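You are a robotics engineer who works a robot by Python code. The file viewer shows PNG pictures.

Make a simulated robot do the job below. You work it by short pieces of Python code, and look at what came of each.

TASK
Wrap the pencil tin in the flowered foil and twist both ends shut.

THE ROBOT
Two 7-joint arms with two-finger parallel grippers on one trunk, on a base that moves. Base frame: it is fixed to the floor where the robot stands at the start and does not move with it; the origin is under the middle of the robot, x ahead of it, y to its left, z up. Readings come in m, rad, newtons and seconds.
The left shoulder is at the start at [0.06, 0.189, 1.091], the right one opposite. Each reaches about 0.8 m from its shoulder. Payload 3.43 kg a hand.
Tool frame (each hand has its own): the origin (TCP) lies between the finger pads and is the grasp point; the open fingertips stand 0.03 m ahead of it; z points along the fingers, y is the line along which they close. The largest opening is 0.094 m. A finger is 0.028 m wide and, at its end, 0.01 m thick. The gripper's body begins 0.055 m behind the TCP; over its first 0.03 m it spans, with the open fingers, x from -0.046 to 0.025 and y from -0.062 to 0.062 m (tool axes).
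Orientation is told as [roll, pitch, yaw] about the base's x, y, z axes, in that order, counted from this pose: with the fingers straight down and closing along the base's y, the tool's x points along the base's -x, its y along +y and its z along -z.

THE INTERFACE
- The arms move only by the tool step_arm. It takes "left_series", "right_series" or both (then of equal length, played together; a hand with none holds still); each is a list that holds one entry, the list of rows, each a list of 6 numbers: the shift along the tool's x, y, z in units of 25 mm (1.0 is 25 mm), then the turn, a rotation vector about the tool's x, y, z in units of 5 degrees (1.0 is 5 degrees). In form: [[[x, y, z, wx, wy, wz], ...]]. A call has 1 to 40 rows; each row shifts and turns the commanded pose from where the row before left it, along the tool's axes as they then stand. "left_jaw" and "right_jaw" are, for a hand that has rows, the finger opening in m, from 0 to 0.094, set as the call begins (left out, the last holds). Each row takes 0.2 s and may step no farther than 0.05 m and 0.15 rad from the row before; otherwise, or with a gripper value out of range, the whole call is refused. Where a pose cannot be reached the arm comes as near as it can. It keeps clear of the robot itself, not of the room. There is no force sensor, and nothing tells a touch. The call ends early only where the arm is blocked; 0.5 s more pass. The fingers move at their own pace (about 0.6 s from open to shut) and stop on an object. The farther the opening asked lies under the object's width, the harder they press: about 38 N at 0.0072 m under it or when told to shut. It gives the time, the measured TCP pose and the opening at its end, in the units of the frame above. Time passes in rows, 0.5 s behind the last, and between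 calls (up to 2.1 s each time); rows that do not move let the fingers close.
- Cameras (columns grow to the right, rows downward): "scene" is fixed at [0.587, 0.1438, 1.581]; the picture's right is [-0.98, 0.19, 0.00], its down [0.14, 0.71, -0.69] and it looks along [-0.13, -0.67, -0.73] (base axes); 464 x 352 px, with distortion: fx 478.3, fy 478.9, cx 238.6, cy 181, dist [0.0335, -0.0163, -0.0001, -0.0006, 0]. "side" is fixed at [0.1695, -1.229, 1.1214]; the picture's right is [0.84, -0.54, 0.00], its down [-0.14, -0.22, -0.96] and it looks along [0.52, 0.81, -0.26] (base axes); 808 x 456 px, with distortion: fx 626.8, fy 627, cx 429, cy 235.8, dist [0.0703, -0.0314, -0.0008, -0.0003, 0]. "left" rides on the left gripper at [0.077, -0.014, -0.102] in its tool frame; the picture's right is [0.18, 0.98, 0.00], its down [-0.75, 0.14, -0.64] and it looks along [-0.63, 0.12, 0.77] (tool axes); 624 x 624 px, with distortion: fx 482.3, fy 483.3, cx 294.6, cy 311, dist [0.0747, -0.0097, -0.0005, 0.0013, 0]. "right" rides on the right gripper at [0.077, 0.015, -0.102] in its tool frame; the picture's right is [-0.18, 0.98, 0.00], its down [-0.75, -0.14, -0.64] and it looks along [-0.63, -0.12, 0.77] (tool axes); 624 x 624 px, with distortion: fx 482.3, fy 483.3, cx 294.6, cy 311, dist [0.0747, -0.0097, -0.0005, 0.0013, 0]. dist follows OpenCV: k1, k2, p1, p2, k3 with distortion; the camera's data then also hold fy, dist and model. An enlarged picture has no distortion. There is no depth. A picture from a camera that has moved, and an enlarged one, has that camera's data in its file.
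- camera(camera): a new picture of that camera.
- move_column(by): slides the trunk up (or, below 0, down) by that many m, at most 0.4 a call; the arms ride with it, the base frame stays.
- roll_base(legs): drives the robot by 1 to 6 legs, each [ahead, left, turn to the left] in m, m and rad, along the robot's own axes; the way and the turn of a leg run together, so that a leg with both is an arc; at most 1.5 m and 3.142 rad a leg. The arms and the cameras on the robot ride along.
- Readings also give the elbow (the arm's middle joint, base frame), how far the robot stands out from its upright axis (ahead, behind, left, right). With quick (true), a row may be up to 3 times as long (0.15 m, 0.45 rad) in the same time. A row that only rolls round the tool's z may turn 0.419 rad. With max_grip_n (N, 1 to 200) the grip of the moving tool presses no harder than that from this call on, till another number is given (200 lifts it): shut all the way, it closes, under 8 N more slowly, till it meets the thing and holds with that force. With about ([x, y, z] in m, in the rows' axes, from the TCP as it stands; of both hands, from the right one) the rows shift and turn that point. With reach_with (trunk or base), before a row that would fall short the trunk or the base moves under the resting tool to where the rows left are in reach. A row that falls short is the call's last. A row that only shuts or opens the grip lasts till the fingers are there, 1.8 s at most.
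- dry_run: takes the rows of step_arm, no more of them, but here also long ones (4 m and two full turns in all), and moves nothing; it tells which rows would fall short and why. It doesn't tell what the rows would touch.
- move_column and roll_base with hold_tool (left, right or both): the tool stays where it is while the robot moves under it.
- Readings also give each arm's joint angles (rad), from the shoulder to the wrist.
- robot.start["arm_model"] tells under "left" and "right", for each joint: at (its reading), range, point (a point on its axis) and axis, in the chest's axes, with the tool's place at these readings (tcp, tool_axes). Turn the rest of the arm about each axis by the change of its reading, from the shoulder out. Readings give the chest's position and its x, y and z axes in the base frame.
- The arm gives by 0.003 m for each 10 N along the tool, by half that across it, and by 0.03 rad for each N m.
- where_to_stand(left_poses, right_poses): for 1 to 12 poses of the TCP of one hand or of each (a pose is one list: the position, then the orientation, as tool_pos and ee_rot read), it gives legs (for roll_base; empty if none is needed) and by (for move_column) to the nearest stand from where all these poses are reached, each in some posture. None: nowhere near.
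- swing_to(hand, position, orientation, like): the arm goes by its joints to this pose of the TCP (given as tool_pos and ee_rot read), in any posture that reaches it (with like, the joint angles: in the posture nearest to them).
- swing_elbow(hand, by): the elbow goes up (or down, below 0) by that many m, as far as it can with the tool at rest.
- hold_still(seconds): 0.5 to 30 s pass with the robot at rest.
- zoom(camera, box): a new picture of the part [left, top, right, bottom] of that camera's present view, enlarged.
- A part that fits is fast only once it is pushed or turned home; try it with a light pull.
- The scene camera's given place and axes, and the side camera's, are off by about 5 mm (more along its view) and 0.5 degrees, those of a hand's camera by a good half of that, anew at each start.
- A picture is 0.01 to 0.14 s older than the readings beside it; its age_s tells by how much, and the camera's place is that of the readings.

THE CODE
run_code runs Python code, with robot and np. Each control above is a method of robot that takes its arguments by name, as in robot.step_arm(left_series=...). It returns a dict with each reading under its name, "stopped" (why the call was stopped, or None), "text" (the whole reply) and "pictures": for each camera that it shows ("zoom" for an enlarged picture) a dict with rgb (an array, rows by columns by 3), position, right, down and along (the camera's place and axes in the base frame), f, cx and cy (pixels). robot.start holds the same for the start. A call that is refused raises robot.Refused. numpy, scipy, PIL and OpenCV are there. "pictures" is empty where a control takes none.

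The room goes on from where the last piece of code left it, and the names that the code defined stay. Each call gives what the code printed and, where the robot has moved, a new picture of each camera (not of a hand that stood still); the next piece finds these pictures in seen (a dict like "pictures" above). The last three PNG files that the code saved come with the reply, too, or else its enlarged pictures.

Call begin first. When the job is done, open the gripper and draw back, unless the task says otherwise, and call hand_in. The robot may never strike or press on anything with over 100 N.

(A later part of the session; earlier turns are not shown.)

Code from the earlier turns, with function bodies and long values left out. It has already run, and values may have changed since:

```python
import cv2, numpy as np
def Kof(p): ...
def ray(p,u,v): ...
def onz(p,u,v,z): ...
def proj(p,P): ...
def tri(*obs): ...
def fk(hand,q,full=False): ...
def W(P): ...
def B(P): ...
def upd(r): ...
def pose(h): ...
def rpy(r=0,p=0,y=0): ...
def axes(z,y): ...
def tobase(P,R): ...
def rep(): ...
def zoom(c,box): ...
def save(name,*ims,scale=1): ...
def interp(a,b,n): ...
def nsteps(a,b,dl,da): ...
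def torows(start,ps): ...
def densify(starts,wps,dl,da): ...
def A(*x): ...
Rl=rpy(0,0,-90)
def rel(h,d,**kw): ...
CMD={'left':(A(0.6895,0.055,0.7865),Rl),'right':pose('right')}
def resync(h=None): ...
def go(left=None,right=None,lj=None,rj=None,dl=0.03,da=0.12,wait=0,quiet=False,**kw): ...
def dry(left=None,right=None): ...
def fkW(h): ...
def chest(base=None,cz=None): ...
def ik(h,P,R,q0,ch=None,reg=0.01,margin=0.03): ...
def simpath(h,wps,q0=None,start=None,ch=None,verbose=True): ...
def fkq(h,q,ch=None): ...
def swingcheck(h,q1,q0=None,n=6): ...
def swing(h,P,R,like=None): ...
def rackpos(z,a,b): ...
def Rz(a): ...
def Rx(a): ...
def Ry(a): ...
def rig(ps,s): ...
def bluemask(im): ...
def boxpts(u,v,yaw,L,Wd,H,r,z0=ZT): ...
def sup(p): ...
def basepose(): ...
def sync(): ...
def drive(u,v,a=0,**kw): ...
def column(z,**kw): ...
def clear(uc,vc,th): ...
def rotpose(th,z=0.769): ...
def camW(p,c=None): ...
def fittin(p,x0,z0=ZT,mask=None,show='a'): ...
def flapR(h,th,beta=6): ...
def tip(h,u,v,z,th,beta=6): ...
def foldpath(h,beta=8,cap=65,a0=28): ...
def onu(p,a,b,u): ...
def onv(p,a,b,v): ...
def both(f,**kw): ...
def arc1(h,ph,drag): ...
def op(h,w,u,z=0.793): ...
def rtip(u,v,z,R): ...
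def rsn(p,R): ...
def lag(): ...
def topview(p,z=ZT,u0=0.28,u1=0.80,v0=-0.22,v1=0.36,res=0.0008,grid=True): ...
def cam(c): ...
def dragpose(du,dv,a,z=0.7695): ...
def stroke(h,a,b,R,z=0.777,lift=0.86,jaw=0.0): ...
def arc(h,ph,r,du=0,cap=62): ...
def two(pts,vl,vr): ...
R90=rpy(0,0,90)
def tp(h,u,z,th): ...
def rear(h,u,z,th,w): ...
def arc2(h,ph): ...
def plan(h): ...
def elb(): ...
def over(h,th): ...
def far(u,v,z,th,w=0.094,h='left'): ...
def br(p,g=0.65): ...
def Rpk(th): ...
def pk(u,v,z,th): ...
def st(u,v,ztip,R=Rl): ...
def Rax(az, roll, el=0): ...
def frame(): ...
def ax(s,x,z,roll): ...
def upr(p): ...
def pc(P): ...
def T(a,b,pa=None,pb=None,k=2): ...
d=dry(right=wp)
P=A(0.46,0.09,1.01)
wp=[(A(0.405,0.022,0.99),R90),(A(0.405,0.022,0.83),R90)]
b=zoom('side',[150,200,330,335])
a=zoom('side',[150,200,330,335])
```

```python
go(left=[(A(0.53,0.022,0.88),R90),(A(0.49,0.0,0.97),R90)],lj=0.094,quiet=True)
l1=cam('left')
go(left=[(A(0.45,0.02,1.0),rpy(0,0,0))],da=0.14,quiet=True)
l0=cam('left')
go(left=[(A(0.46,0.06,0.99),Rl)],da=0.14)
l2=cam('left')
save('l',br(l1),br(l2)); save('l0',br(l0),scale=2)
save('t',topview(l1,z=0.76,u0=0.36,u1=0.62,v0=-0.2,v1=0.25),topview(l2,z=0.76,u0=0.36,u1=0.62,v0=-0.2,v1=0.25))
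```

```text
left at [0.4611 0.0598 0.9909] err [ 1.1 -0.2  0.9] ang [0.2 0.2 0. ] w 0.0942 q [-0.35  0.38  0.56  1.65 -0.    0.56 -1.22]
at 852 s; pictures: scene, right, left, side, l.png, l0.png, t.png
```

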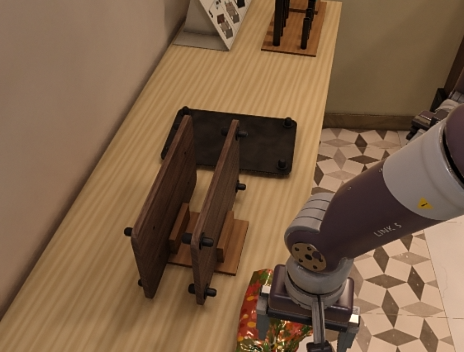

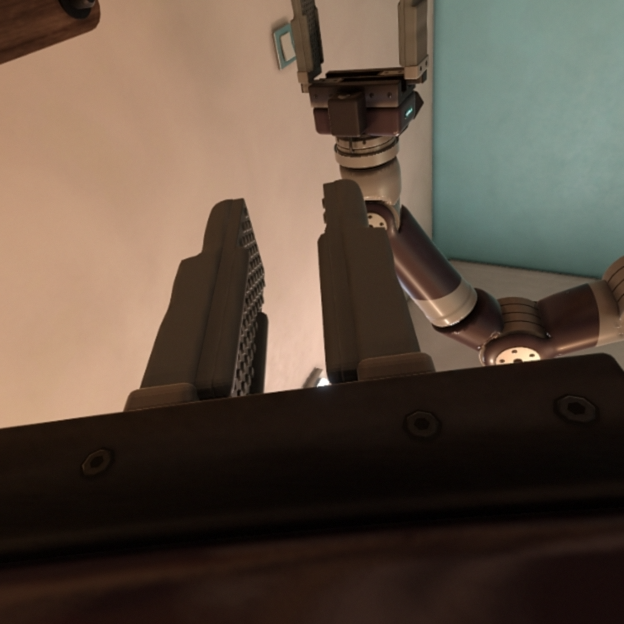

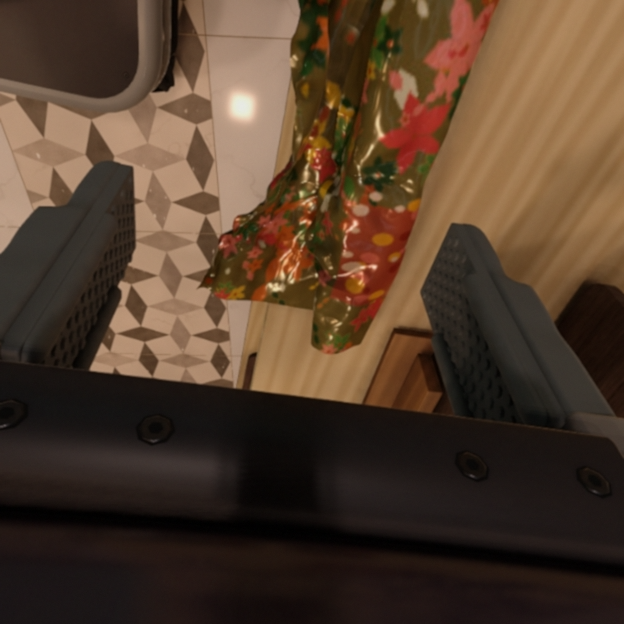

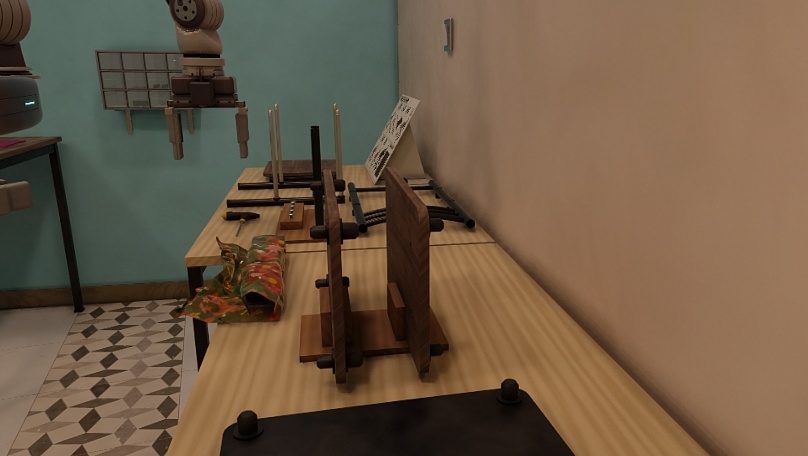

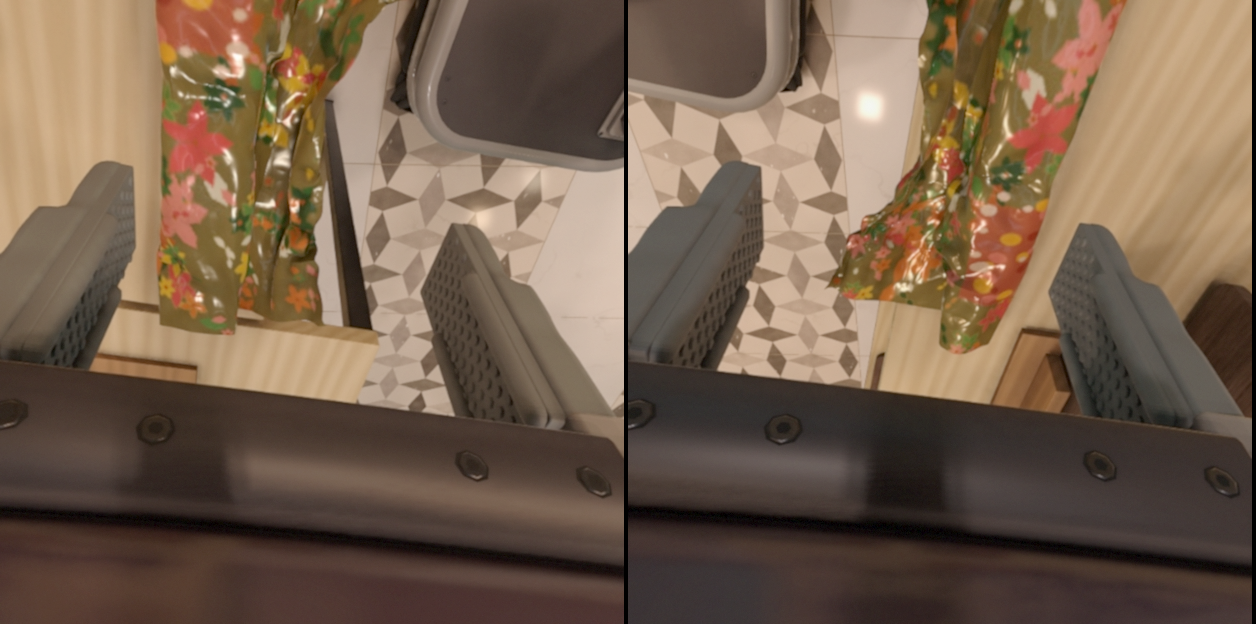

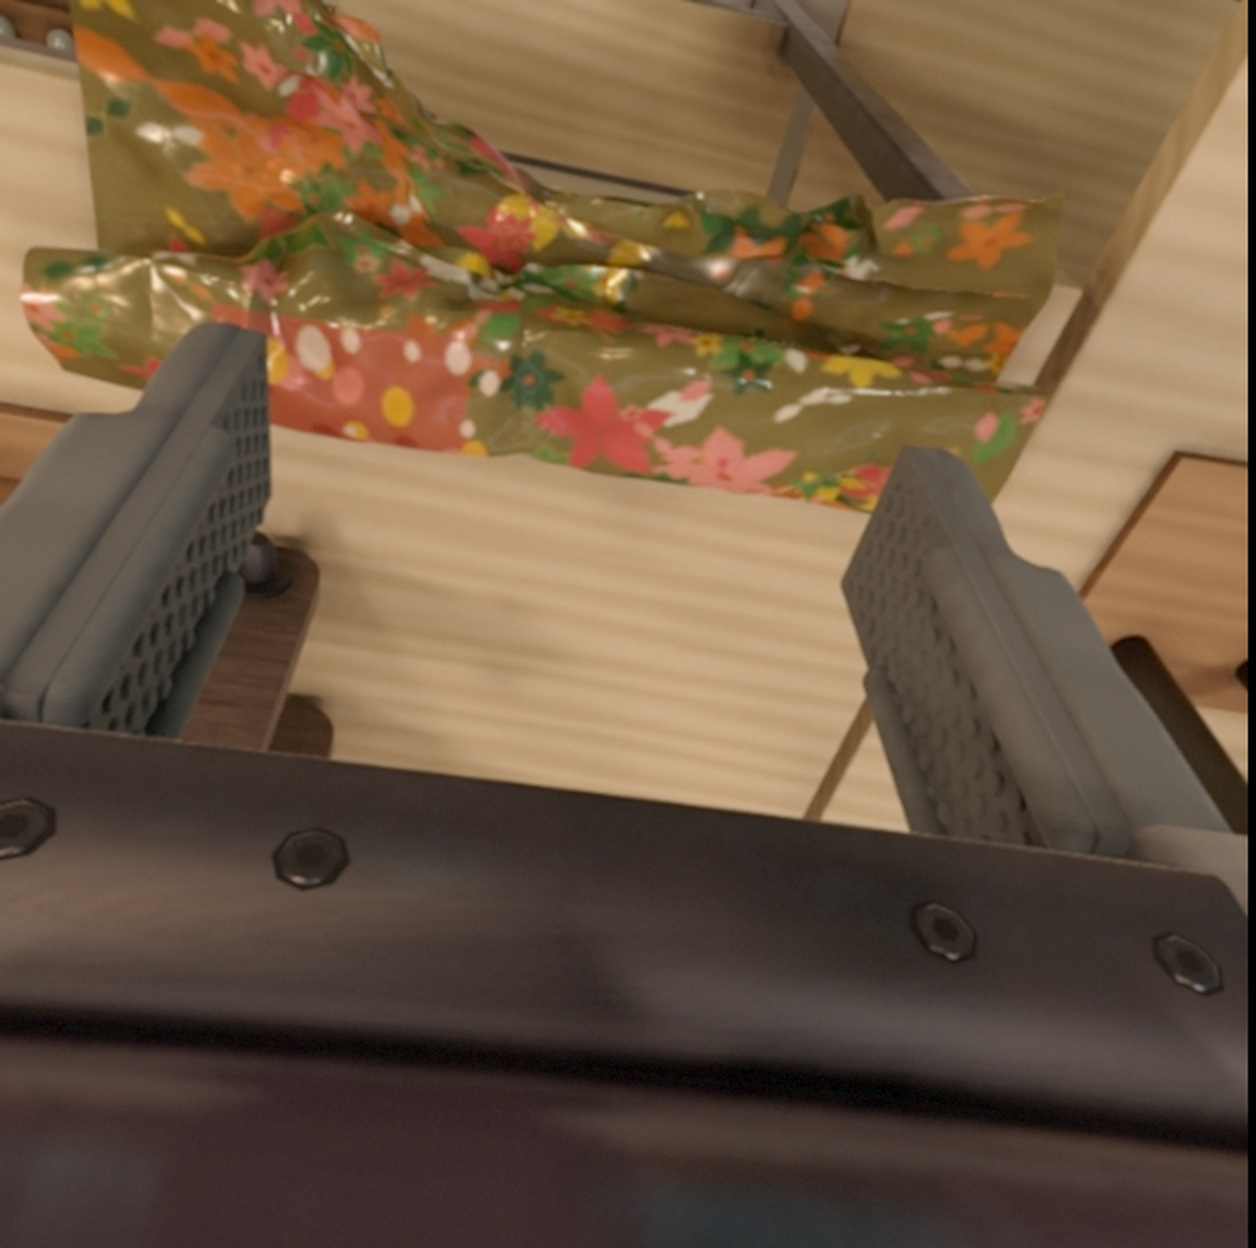

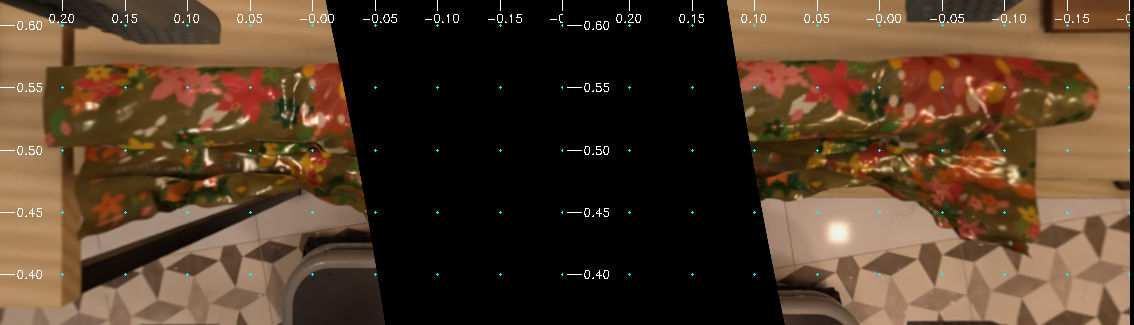

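```python
drive(0.0,0.0,0); sync()
VP=0.03
path=[pk(0.43,VP,0.90,90),pk(0.43,VP,0.75,90),pk(0.472,VP,0.749,90),pk(0.486,VP,0.76,90),pk(0.487,VP,0.785,90),pk(0.50,VP,0.799,90),pk(0.53,VP,0.797,90)]
simpath('left',path)
d=dry(left=path); print(d['text'][:200])
go(left=path[:1],lj=0.07,da=0.14,quiet=True)
go(left=path[1:2],dl=0.015)
a=zoom('side',[150,200,330,335]); save('a',br(a))
```

```text
base [ 0.0001  0.001  -0.002 ] None
  [0.43 0.03 0.93] q [-0.39  0.58  0.58  1.51  0.    0.47  0.39] err 0.0002
  [0.43 0.03 0.78] q [-0.39  1.02  0.62  1.22  0.    0.29  0.39] err 0.0
  [0.472 0.03  0.779] q [-0.35  1.13  0.52  1.08  0.    0.42  0.36] err 0.0
  [0.486 0.03  0.79 ] q [-0.34  1.13  0.49  1.05  0.    0.47  0.34] err 0.0
  [0.487 0.03  0.815] q [-0.34  1.06  0.49  1.11  0.    0.48  0.34] err 0.0
  [0.5   0.03  0.829] q [-0.33  1.05  0.46  1.09  0.    0.54  0.33] err 0.0
  [0.53  0.03  0.827] q [-0.31  1.17  0.38  0.95  0.    0.64  0.31] err 0.0
every row is in reach
every row is in reach
left at [0.4314 0.0287 0.7802] err [ 1.4 -1.3  0.2] ang [ 0.1  0.2 -0.1] w 0.0701 q [-0.39  1.02  0.61  1.22  0.01  0.29  0.38]
at 859 s; pictures: scene, right, left, side, a.png
```

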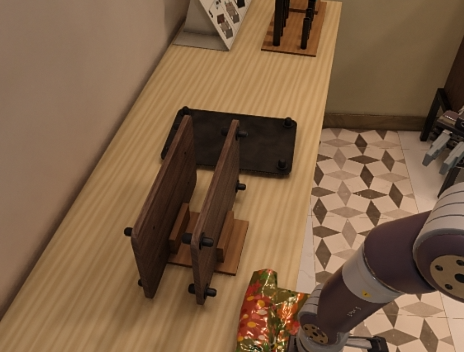

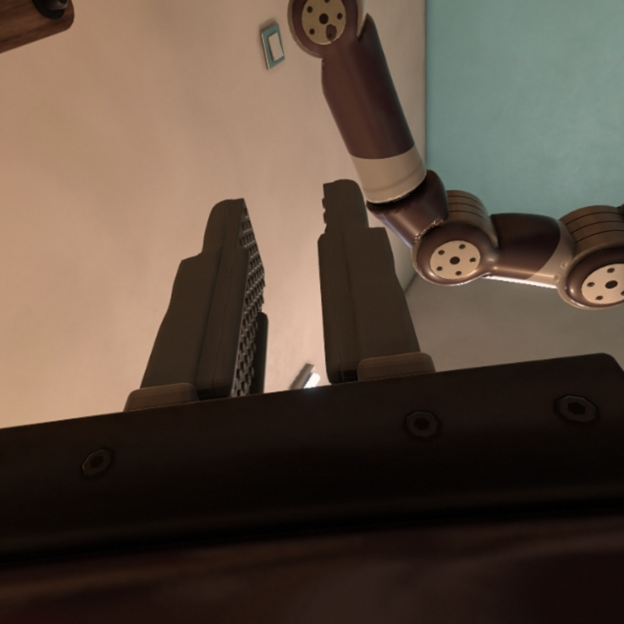

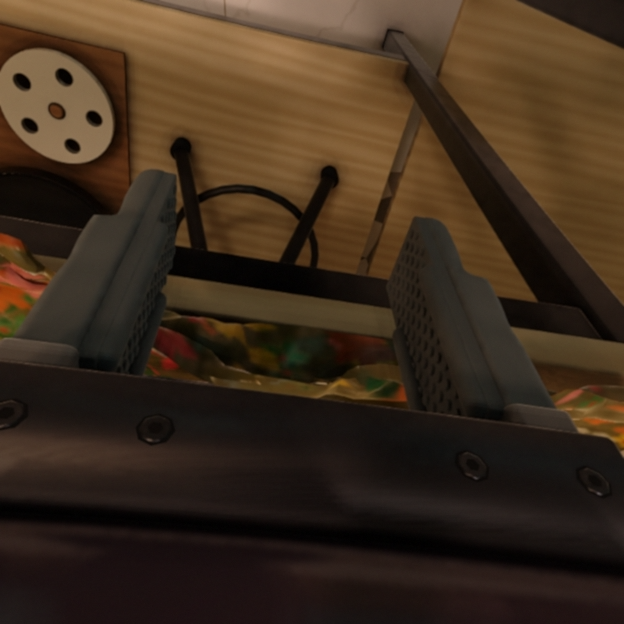

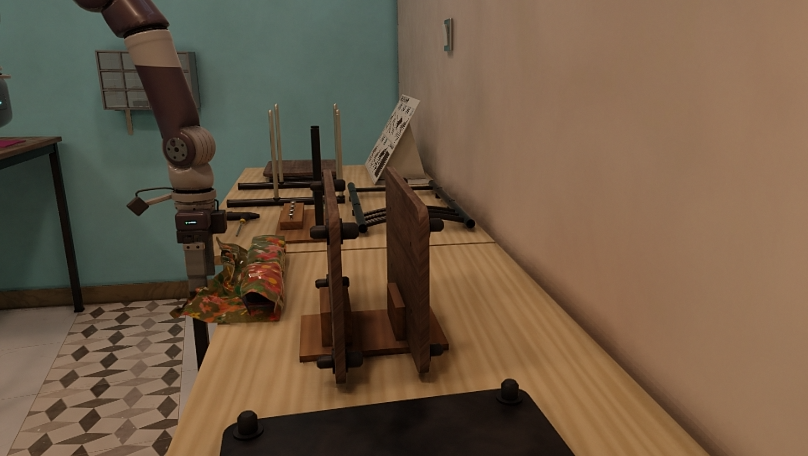

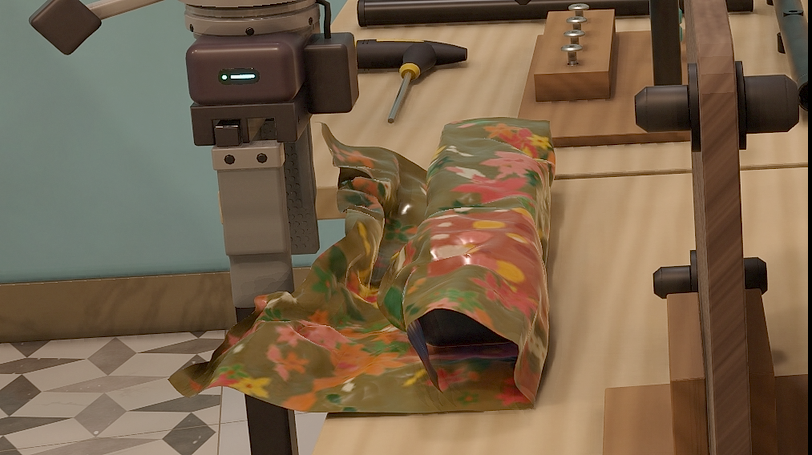

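```python
go(left=[pk(0.462,VP,0.75,90),pk(0.475,VP,0.755,90)],dl=0.006,quiet=True)
a=zoom('side',[150,200,330,335]); save('a',br(a))
go(left=[pk(0.485,VP,0.764,90),pk(0.487,VP,0.785,90)],dl=0.005)
b=zoom('side',[150,200,330,335]); save('b',br(b))
```

```text
left at [0.4867 0.0276 0.8137] err [-0.3 -2.4 -1.3] ang [ 0.1  0.1 -0.1] w 0.0701 q [-0.34  1.05  0.5   1.11  0.    0.48  0.34]
at 864 s; pictures: scene, right, left, side, a.png, b.png
```

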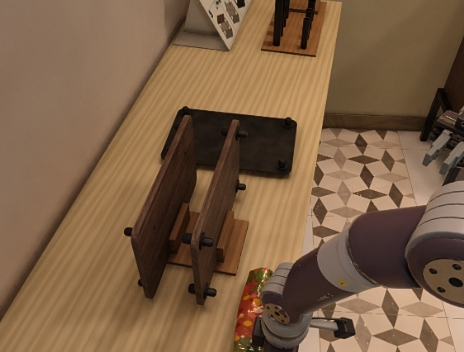

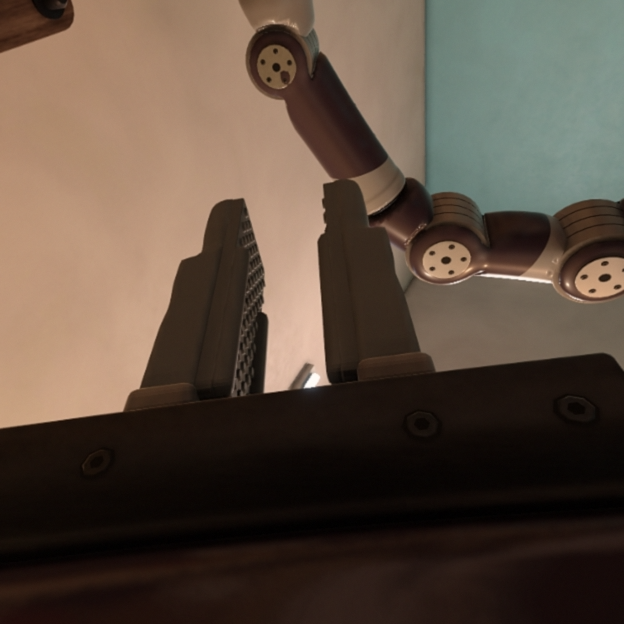

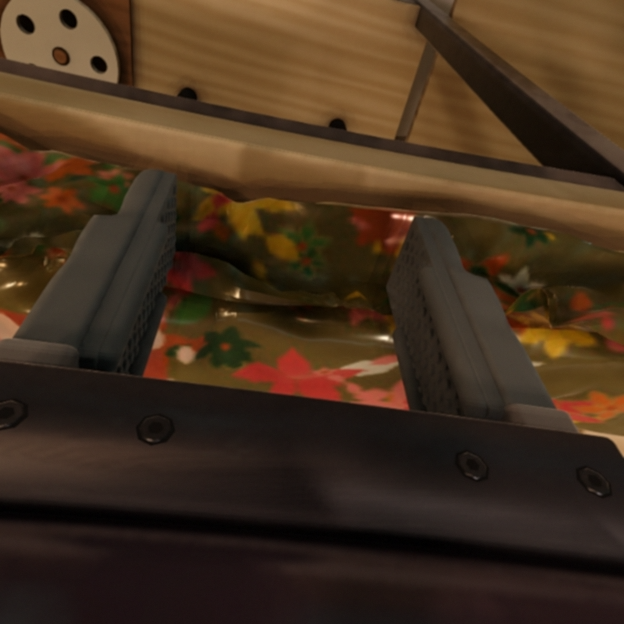

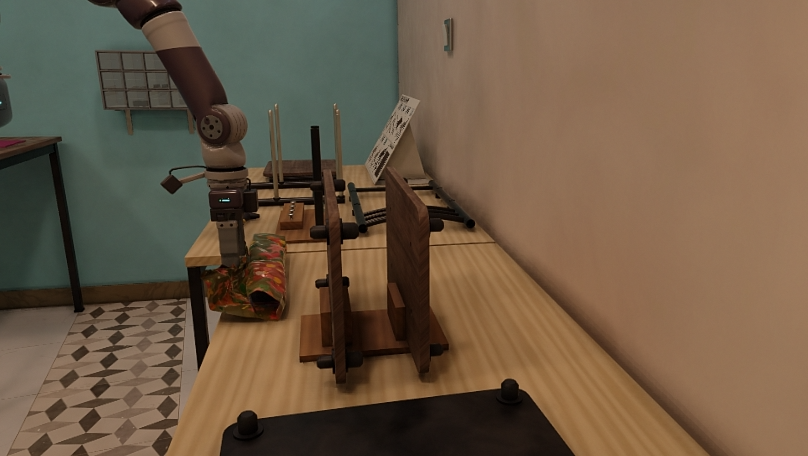

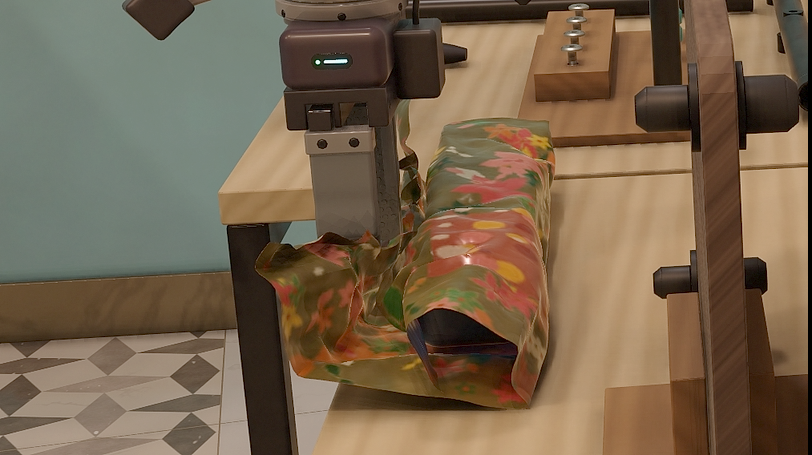

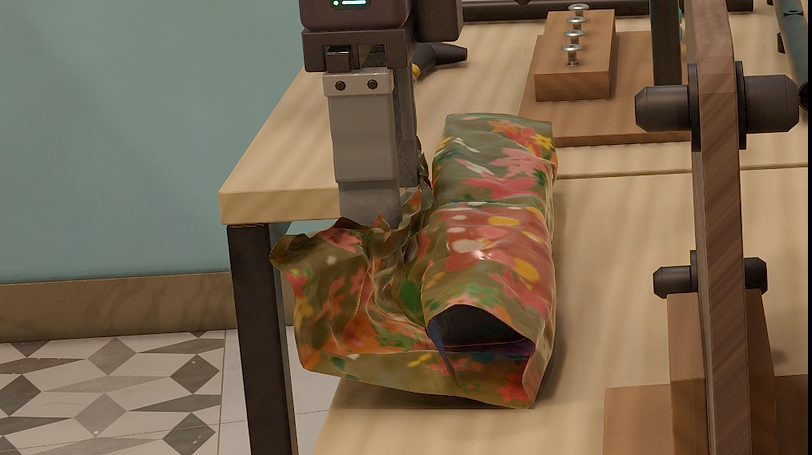

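```python
go(left=[pk(0.47,VP,0.79,90),pk(0.455,VP,0.84,90),pk(0.46,VP,0.90,90)],dl=0.012,quiet=True)
a=zoom('side',[160,210,310,330]); save('a',br(a))
l0=cam('left')
go(left=[(A(0.485,0.06,0.92),Rl)],lj=0.094,da=0.14,quiet=True)
l1=cam('left')
go(left=[(A(0.525,0.06,0.92),Rl)],quiet=True)
l2=cam('left')
save('l1',br(l1),scale=2); save('l2',br(l2),scale=2)
```

```text
at 870 s; pictures: scene, right, left, side, a.png, l1.png, l2.png
```

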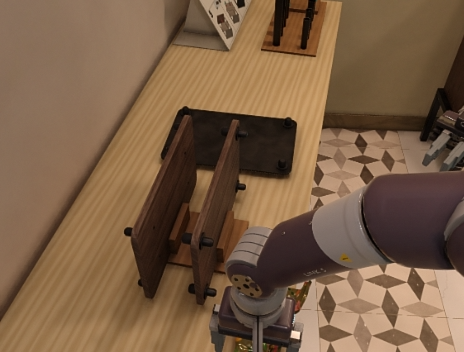

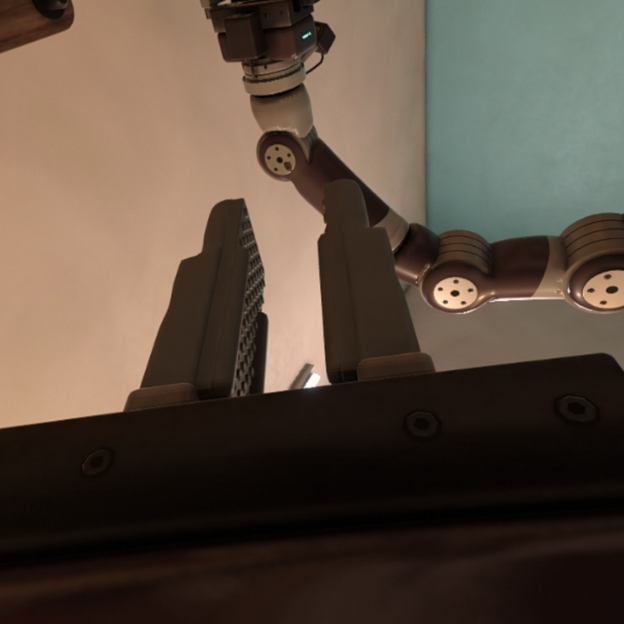

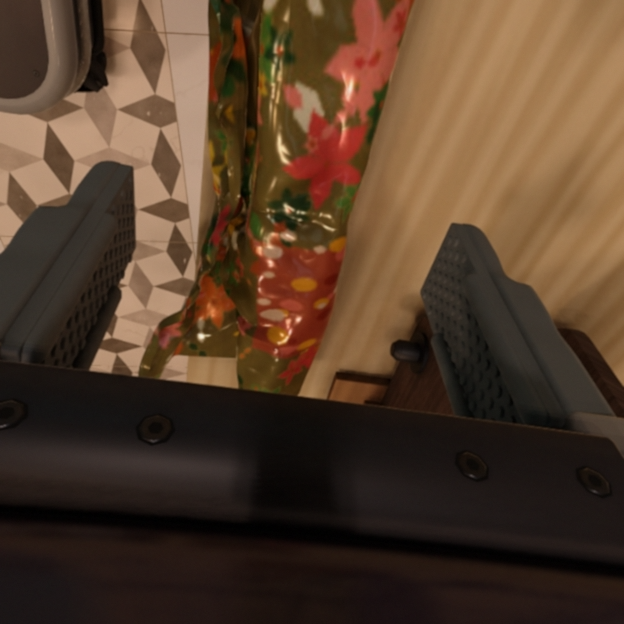

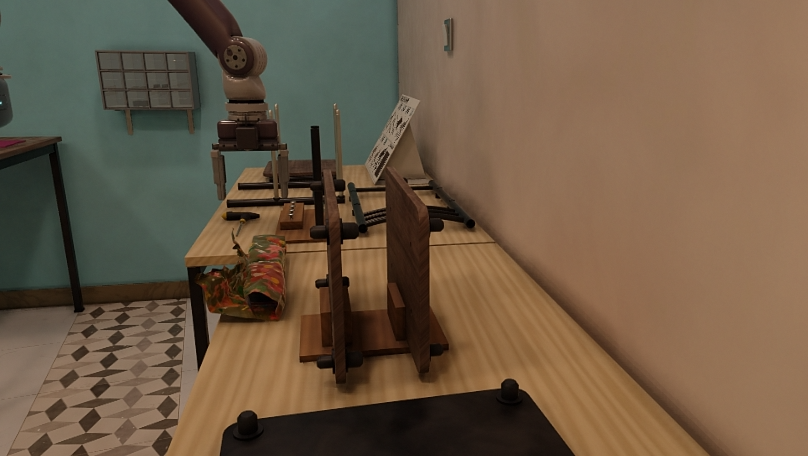

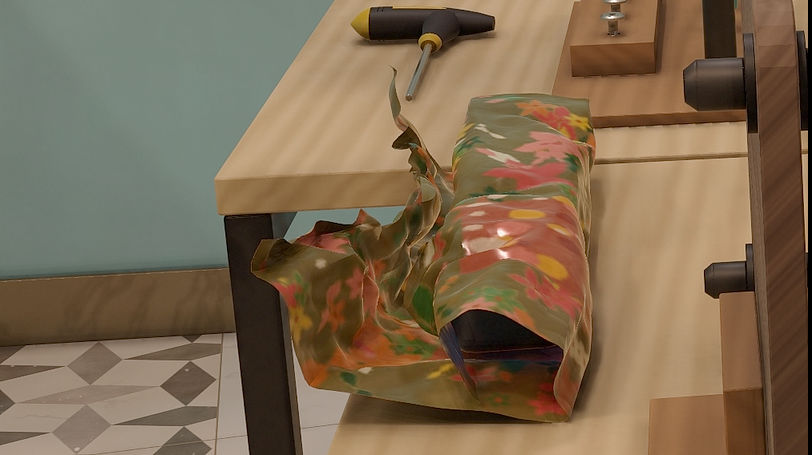

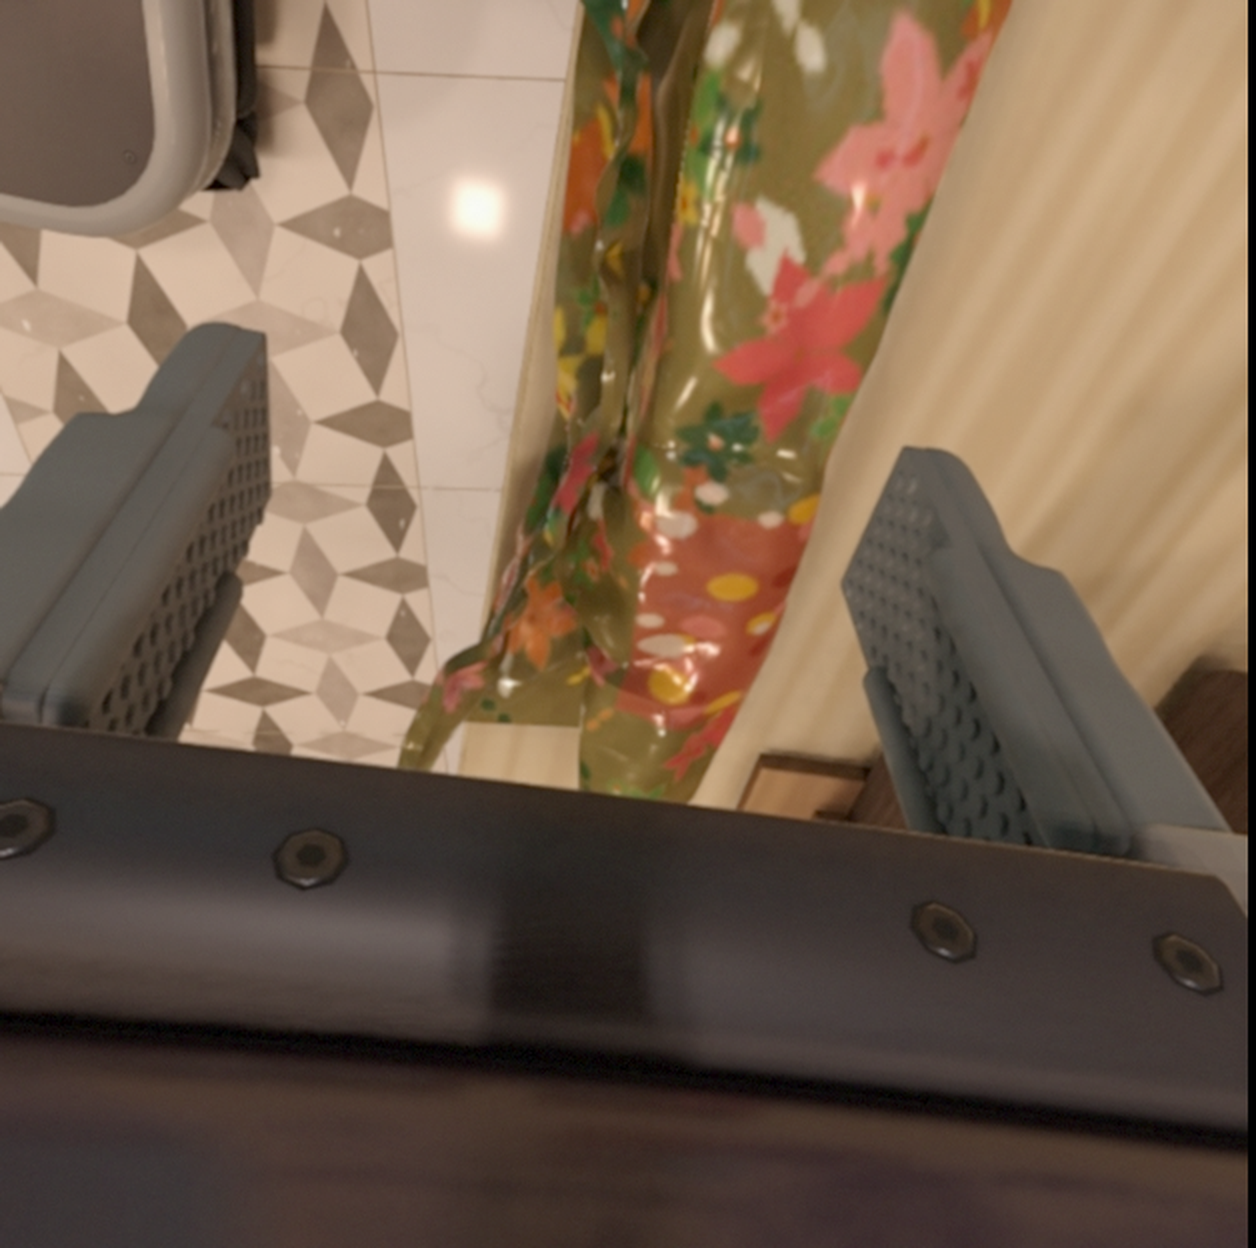

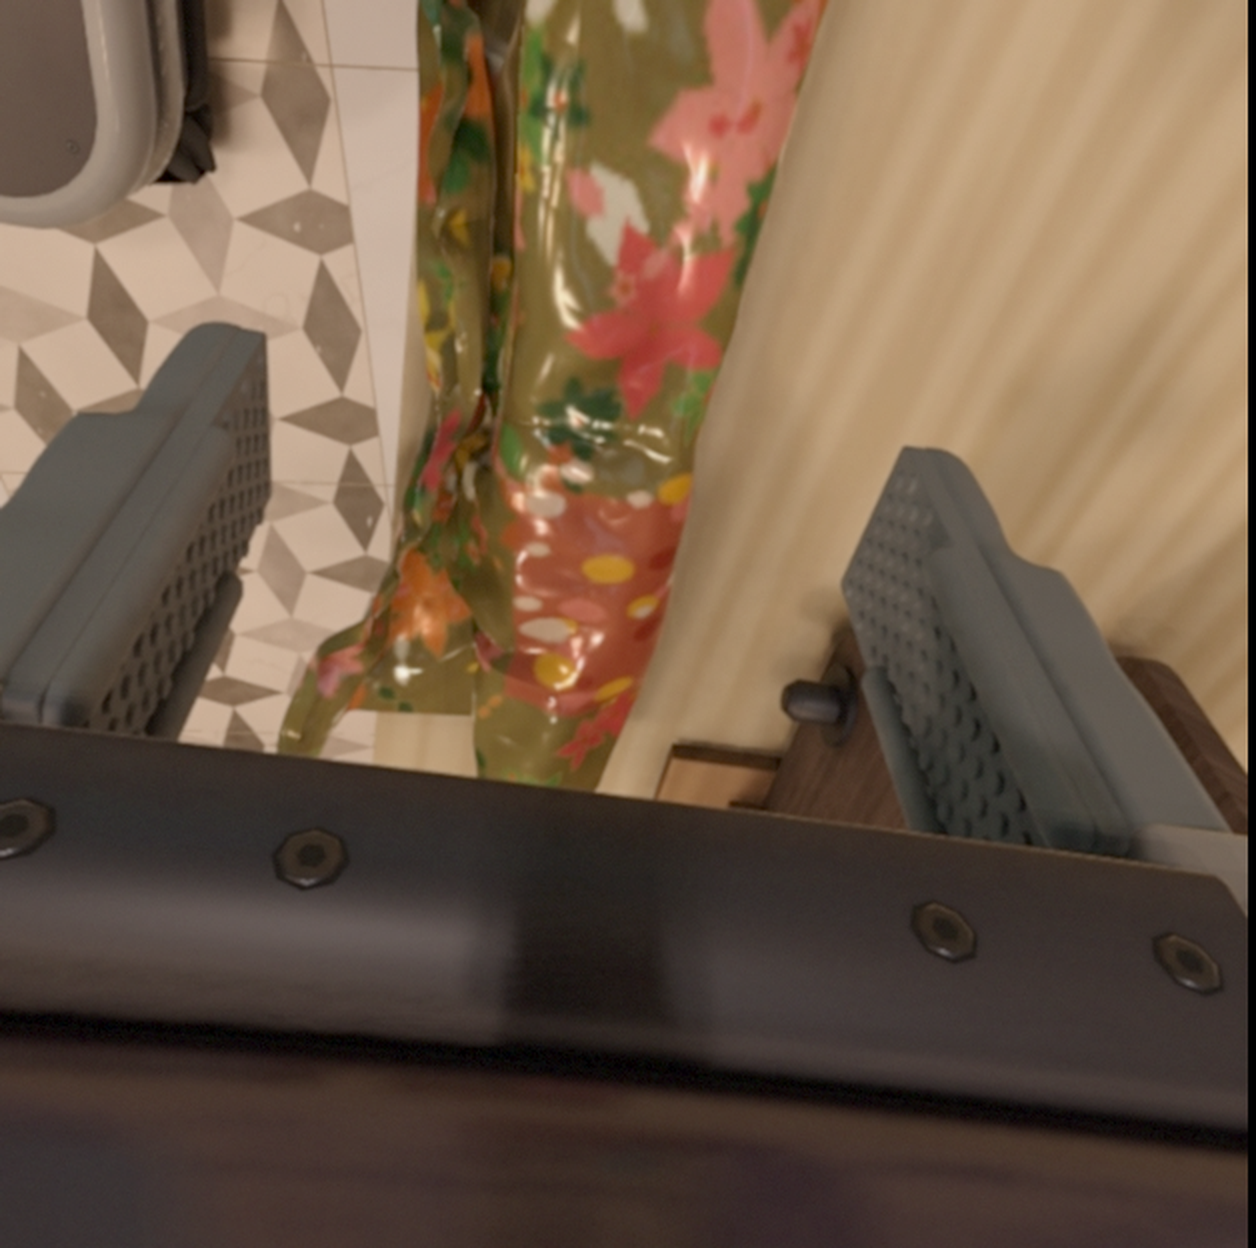

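```python
def TW(a,b,pa,pb,k=2):
    P,e=tri((pa,a[0]/k,a[1]/k),(pb,b[0]/k,b[1]/k)); return P.round(3),np.round(e,4)
for n,a_,b_ in (('yellow',(615,255),(455,228)),('leaf',(628,175),(468,150)),('pink',(583,470),(443,445)),('red top',(797,345),(655,325)),('dkgreen top',(718,440),(580,415)),('edge1',(598,200),(432,170)),('edge2',(598,410),(452,390)),('inner side yellow',(685,200),(523,172)),('B pink',(460,688),(338,668)),('orange',(542,622),(422,600))):
    print(n,*TW(a_,b_,l1,l2))
print([onz(l1,x/2,y/2,0.778).round(3) for x,y in ((690,130),(665,300),(630,470))],[onz(l2,x/2,y/2,0.775).round(3) for x,y in ((800,90),(735,330),(680,540))])
```

```text
yellow [0.495 0.059 0.788] [0.0008 0.0008]
leaf [0.495 0.073 0.775] [0.0012 0.0012]
pink [0.497 0.005 0.794] [0. 0.]
red top [0.547 0.043 0.78 ] [0.0009 0.0009]
dkgreen top [0.532 0.019 0.79 ] [0. 0.]
edge1 [0.488 0.07  0.787] [0.0008 0.0008]
edge2 [0.498 0.022 0.792] [0.0009 0.0009]
inner side yellow [0.508 0.073 0.784] [0.0008 0.0008]
B pink [ 0.473 -0.075  0.8  ] [0.0006 0.0006]
orange [ 0.496 -0.054  0.787] [0.0007 0.0007]
[array([0.507, 0.087, 0.778]), array([0.51 , 0.048, 0.778]), array([ 0.513, -0.001,  0.778])] [array([0.567, 0.097, 0.775]), array([0.569, 0.042, 0.775]), array([ 0.571, -0.025,  0.775])]
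at 870 s; pictures: none, as the robot has not moved
```

```python
VQ=0.05
go(left=[st(0.494,VQ,0.83)],lj=0.02,quiet=True)
go(left=[st(0.4945,VQ,0.795)],dl=0.008)
l=cam('left')
go(left=[st(0.493,VQ,0.787),st(0.488,VQ,0.781),st(0.484,VQ,0.773),st(0.484,VQ,0.768)],dl=0.004)
l_=cam('left'); save('l',br(l),br(l_))
a=zoom('side',[160,210,310,330]); save('a',br(a))
```

```text
left at [0.4966 0.0485 0.825 ] err [ 2.1 -1.5 -0. ] ang [ 0.1  0.4 -0. ] w 0.0203 q [-0.3   1.03  0.49  1.12  0.    0.5  -1.27]
left at [0.4848 0.0492 0.7988] err [ 0.8 -0.8  0.8] ang [ 0.1  0.4 -0. ] w 0.0203 q [-0.3   1.08  0.52  1.1   0.    0.45 -1.27]
at 875 s; pictures: scene, right, left, side, l.png, a.png
```

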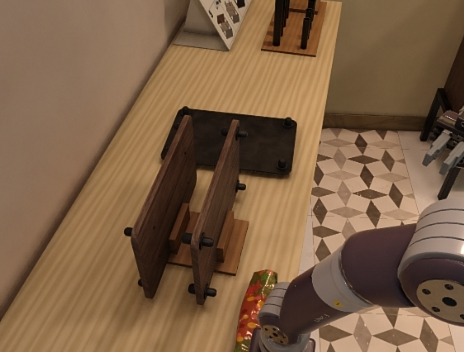

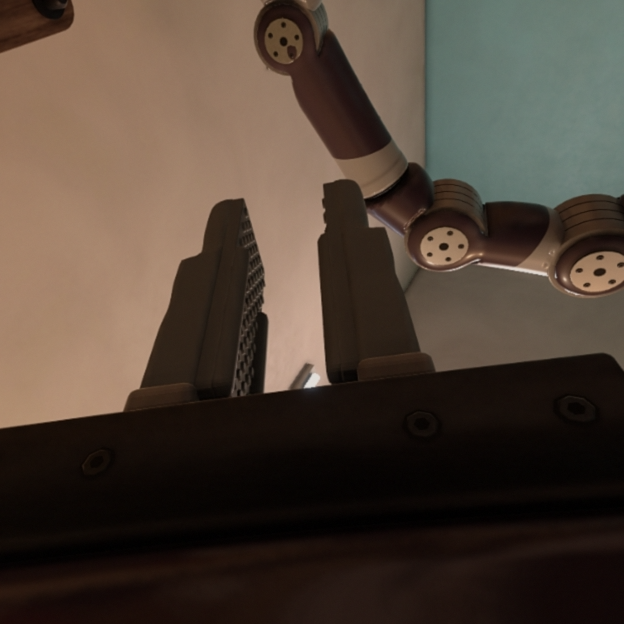

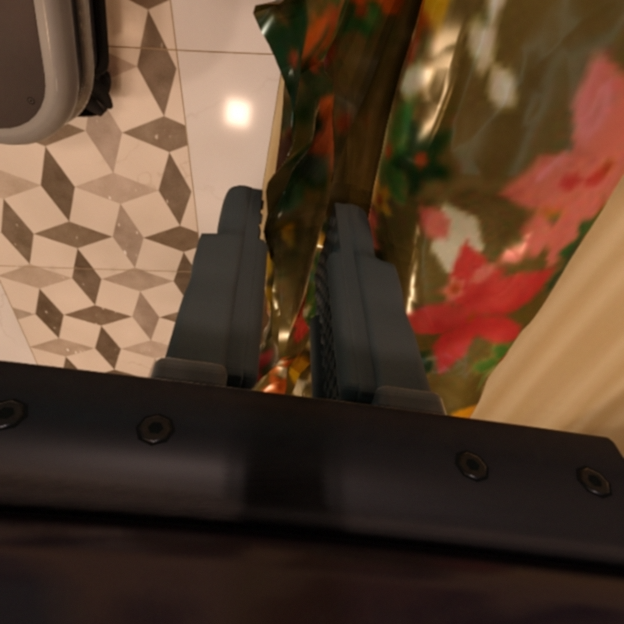

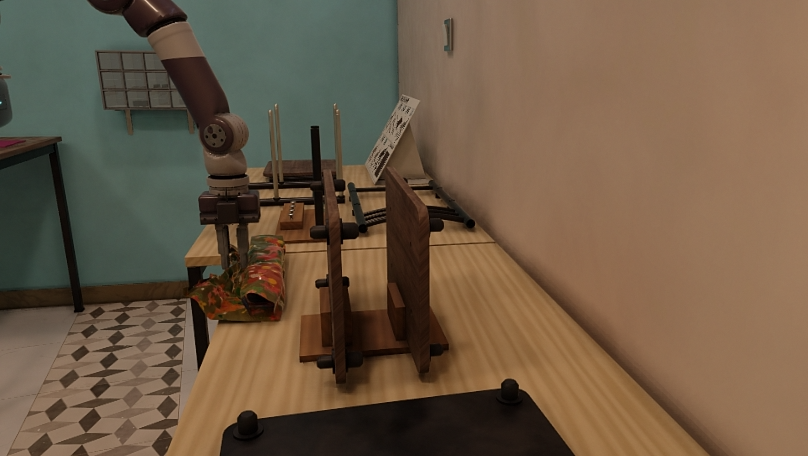

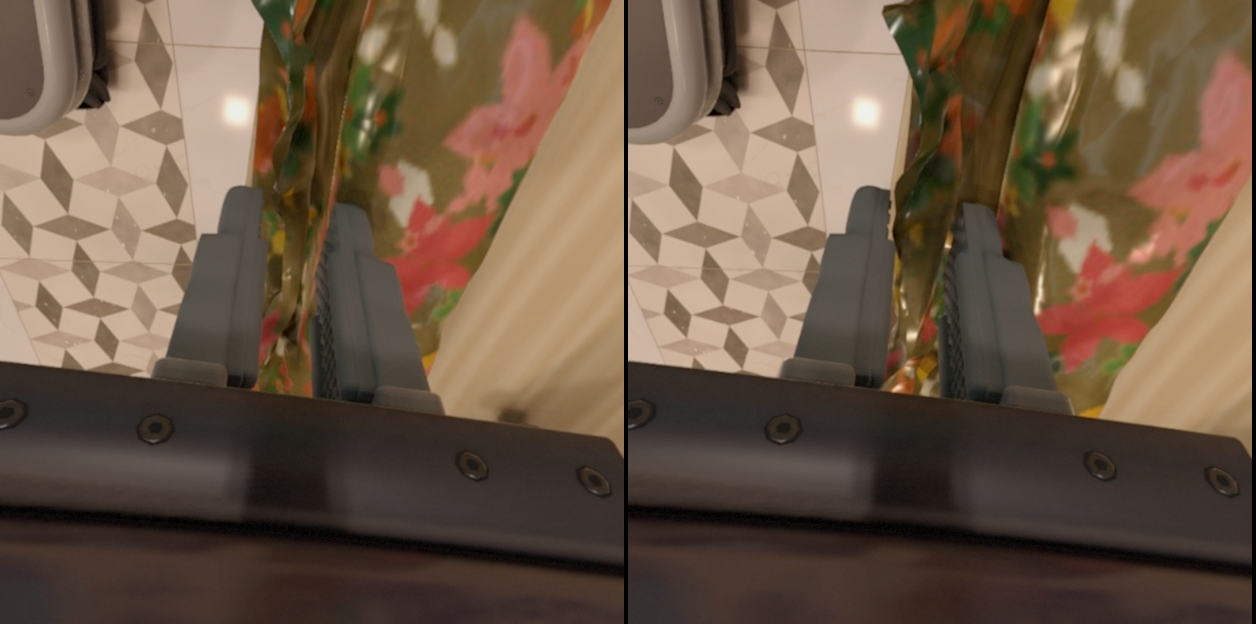

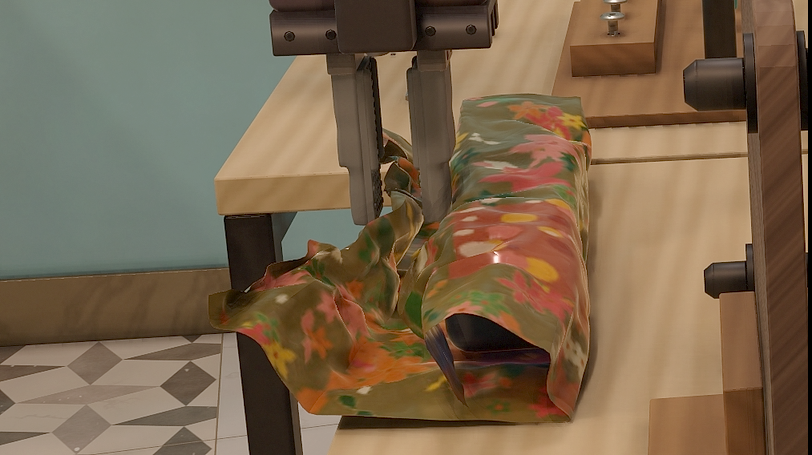

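```python
G=st(0.481,VQ,0.765)
go(left=G,lj=0.024,wait=1,quiet=True)
for w in (0.014,0.009,0.005,0.0015):
    go(left=G,lj=w,wait=1)
l=cam('left')
go(left=[st(0.485,VQ,0.785)],dl=0.005)
l_=cam('left'); save('l',br(l),br(l_))
a=zoom('side',[160,210,310,330]); save('a',br(a))
```

```text
left at [0.482  0.0493 0.7945] err [ 1.  -0.7 -0.5] ang [ 0.   0.1 -0. ] w 0.0143 q [-0.3   1.08  0.52  1.11  0.    0.43 -1.26]
left at [0.4822 0.0488 0.7942] err [ 1.2 -1.2 -0.8] ang [ 0.1  0.1 -0. ] w 0.0083 q [-0.3   1.08  0.52  1.11  0.    0.44 -1.26]
left at [0.4821 0.0488 0.7945] err [ 1.1 -1.2 -0.5] ang [ 0.2  0.3 -0. ] w 0.0057 q [-0.3   1.08  0.52  1.11 -0.    0.44 -1.26]
left at [0.4822 0.049  0.7938] err [ 1.2 -1.  -1.2] ang [-0.3  0.3  0.1] w 0.0015 q [-0.3   1.08  0.52  1.11  0.01  0.43 -1.28]
left at [0.4857 0.049  0.8157] err [ 0.7 -1.   0.7] ang [-0.2  0.2 -0.1] w 0.0015 q [-0.3   1.02  0.52  1.14  0.01  0.46 -1.28]
at 881 s; pictures: scene, left, side, l.png, a.png
```

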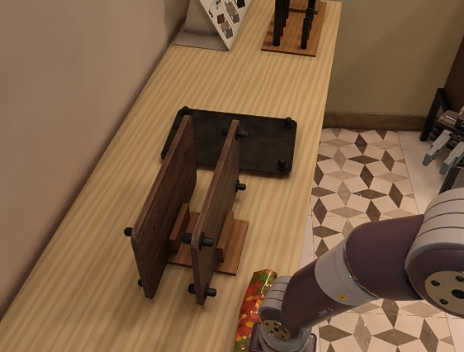

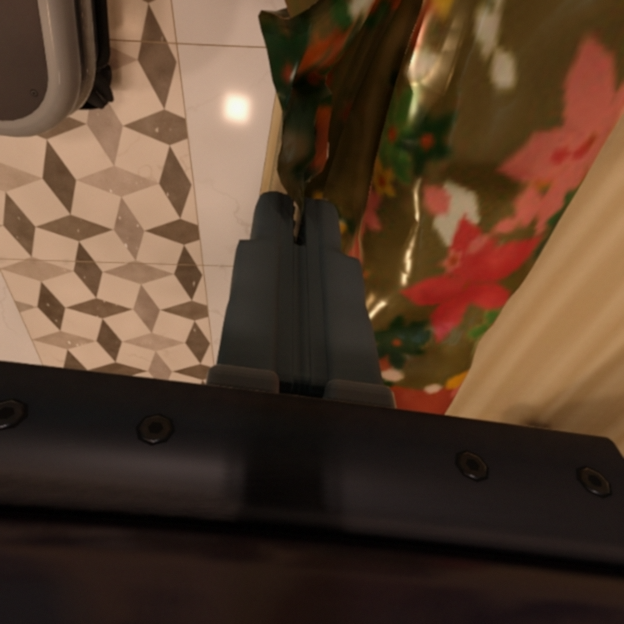

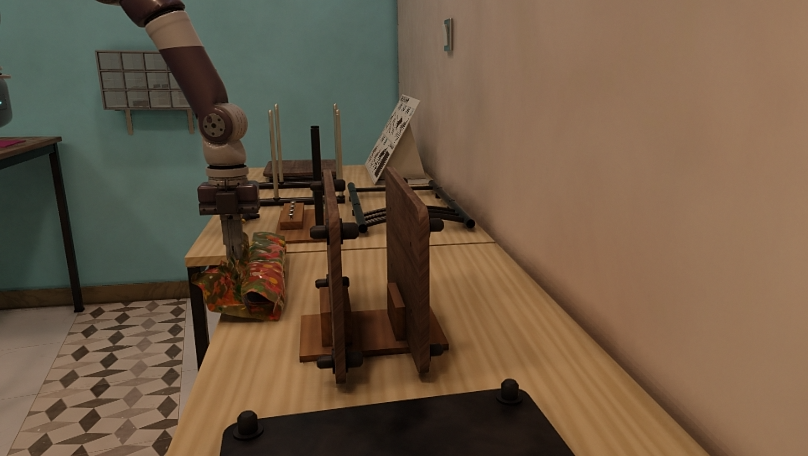

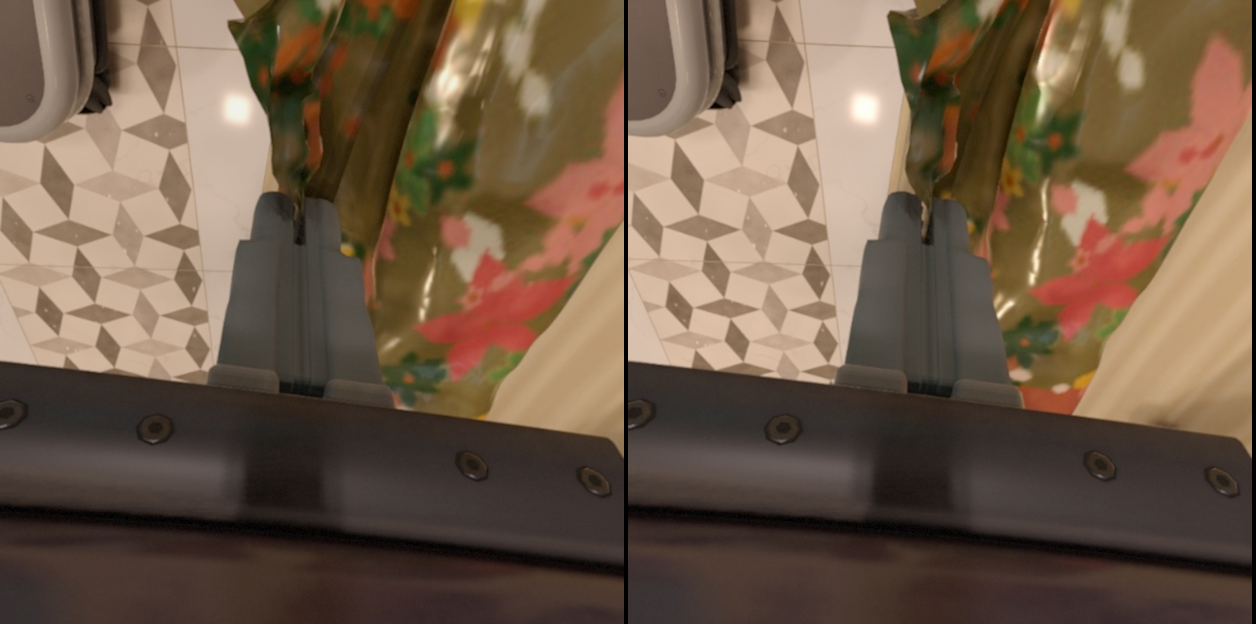

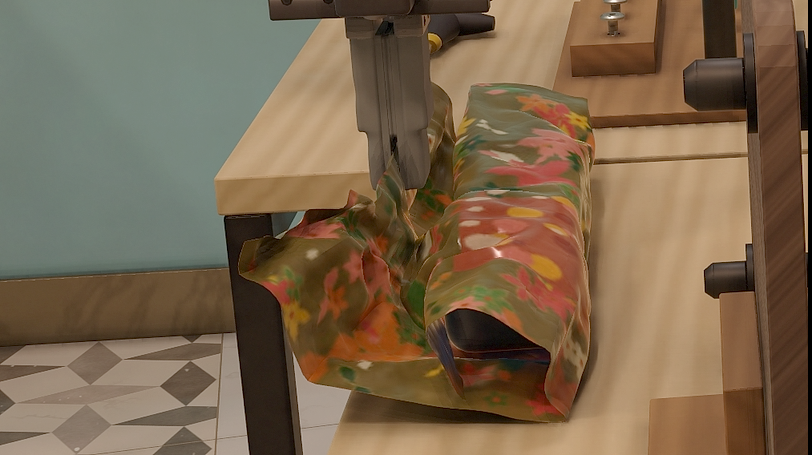

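```python
go(left=[st(0.493,VQ,0.80)],dl=0.004)
a=zoom('side',[160,210,310,330]); save('a',br(a)); l=cam('left')
go(left=[st(0.499,VQ,0.812)],dl=0.004)
b=zoom('side',[160,210,310,330]); save('b',br(b)); l_=cam('left'); save('l',br(l),br(l_))
```

```text
left at [0.4931 0.0484 0.8304] err [ 0.1 -1.6  0.4] ang [-0.2  0.2 -0.1] w 0.0015 q [-0.3   1.    0.5   1.14  0.01  0.49 -1.28]
left at [0.4993 0.05   0.8408] err [ 0.3  0.  -1.2] ang [-0.2  0.2 -0.1] w 0.0015 q [-0.29  0.99  0.49  1.14  0.01  0.52 -1.29]
at 884 s; pictures: scene, left, side, a.png, b.png, l.png
```

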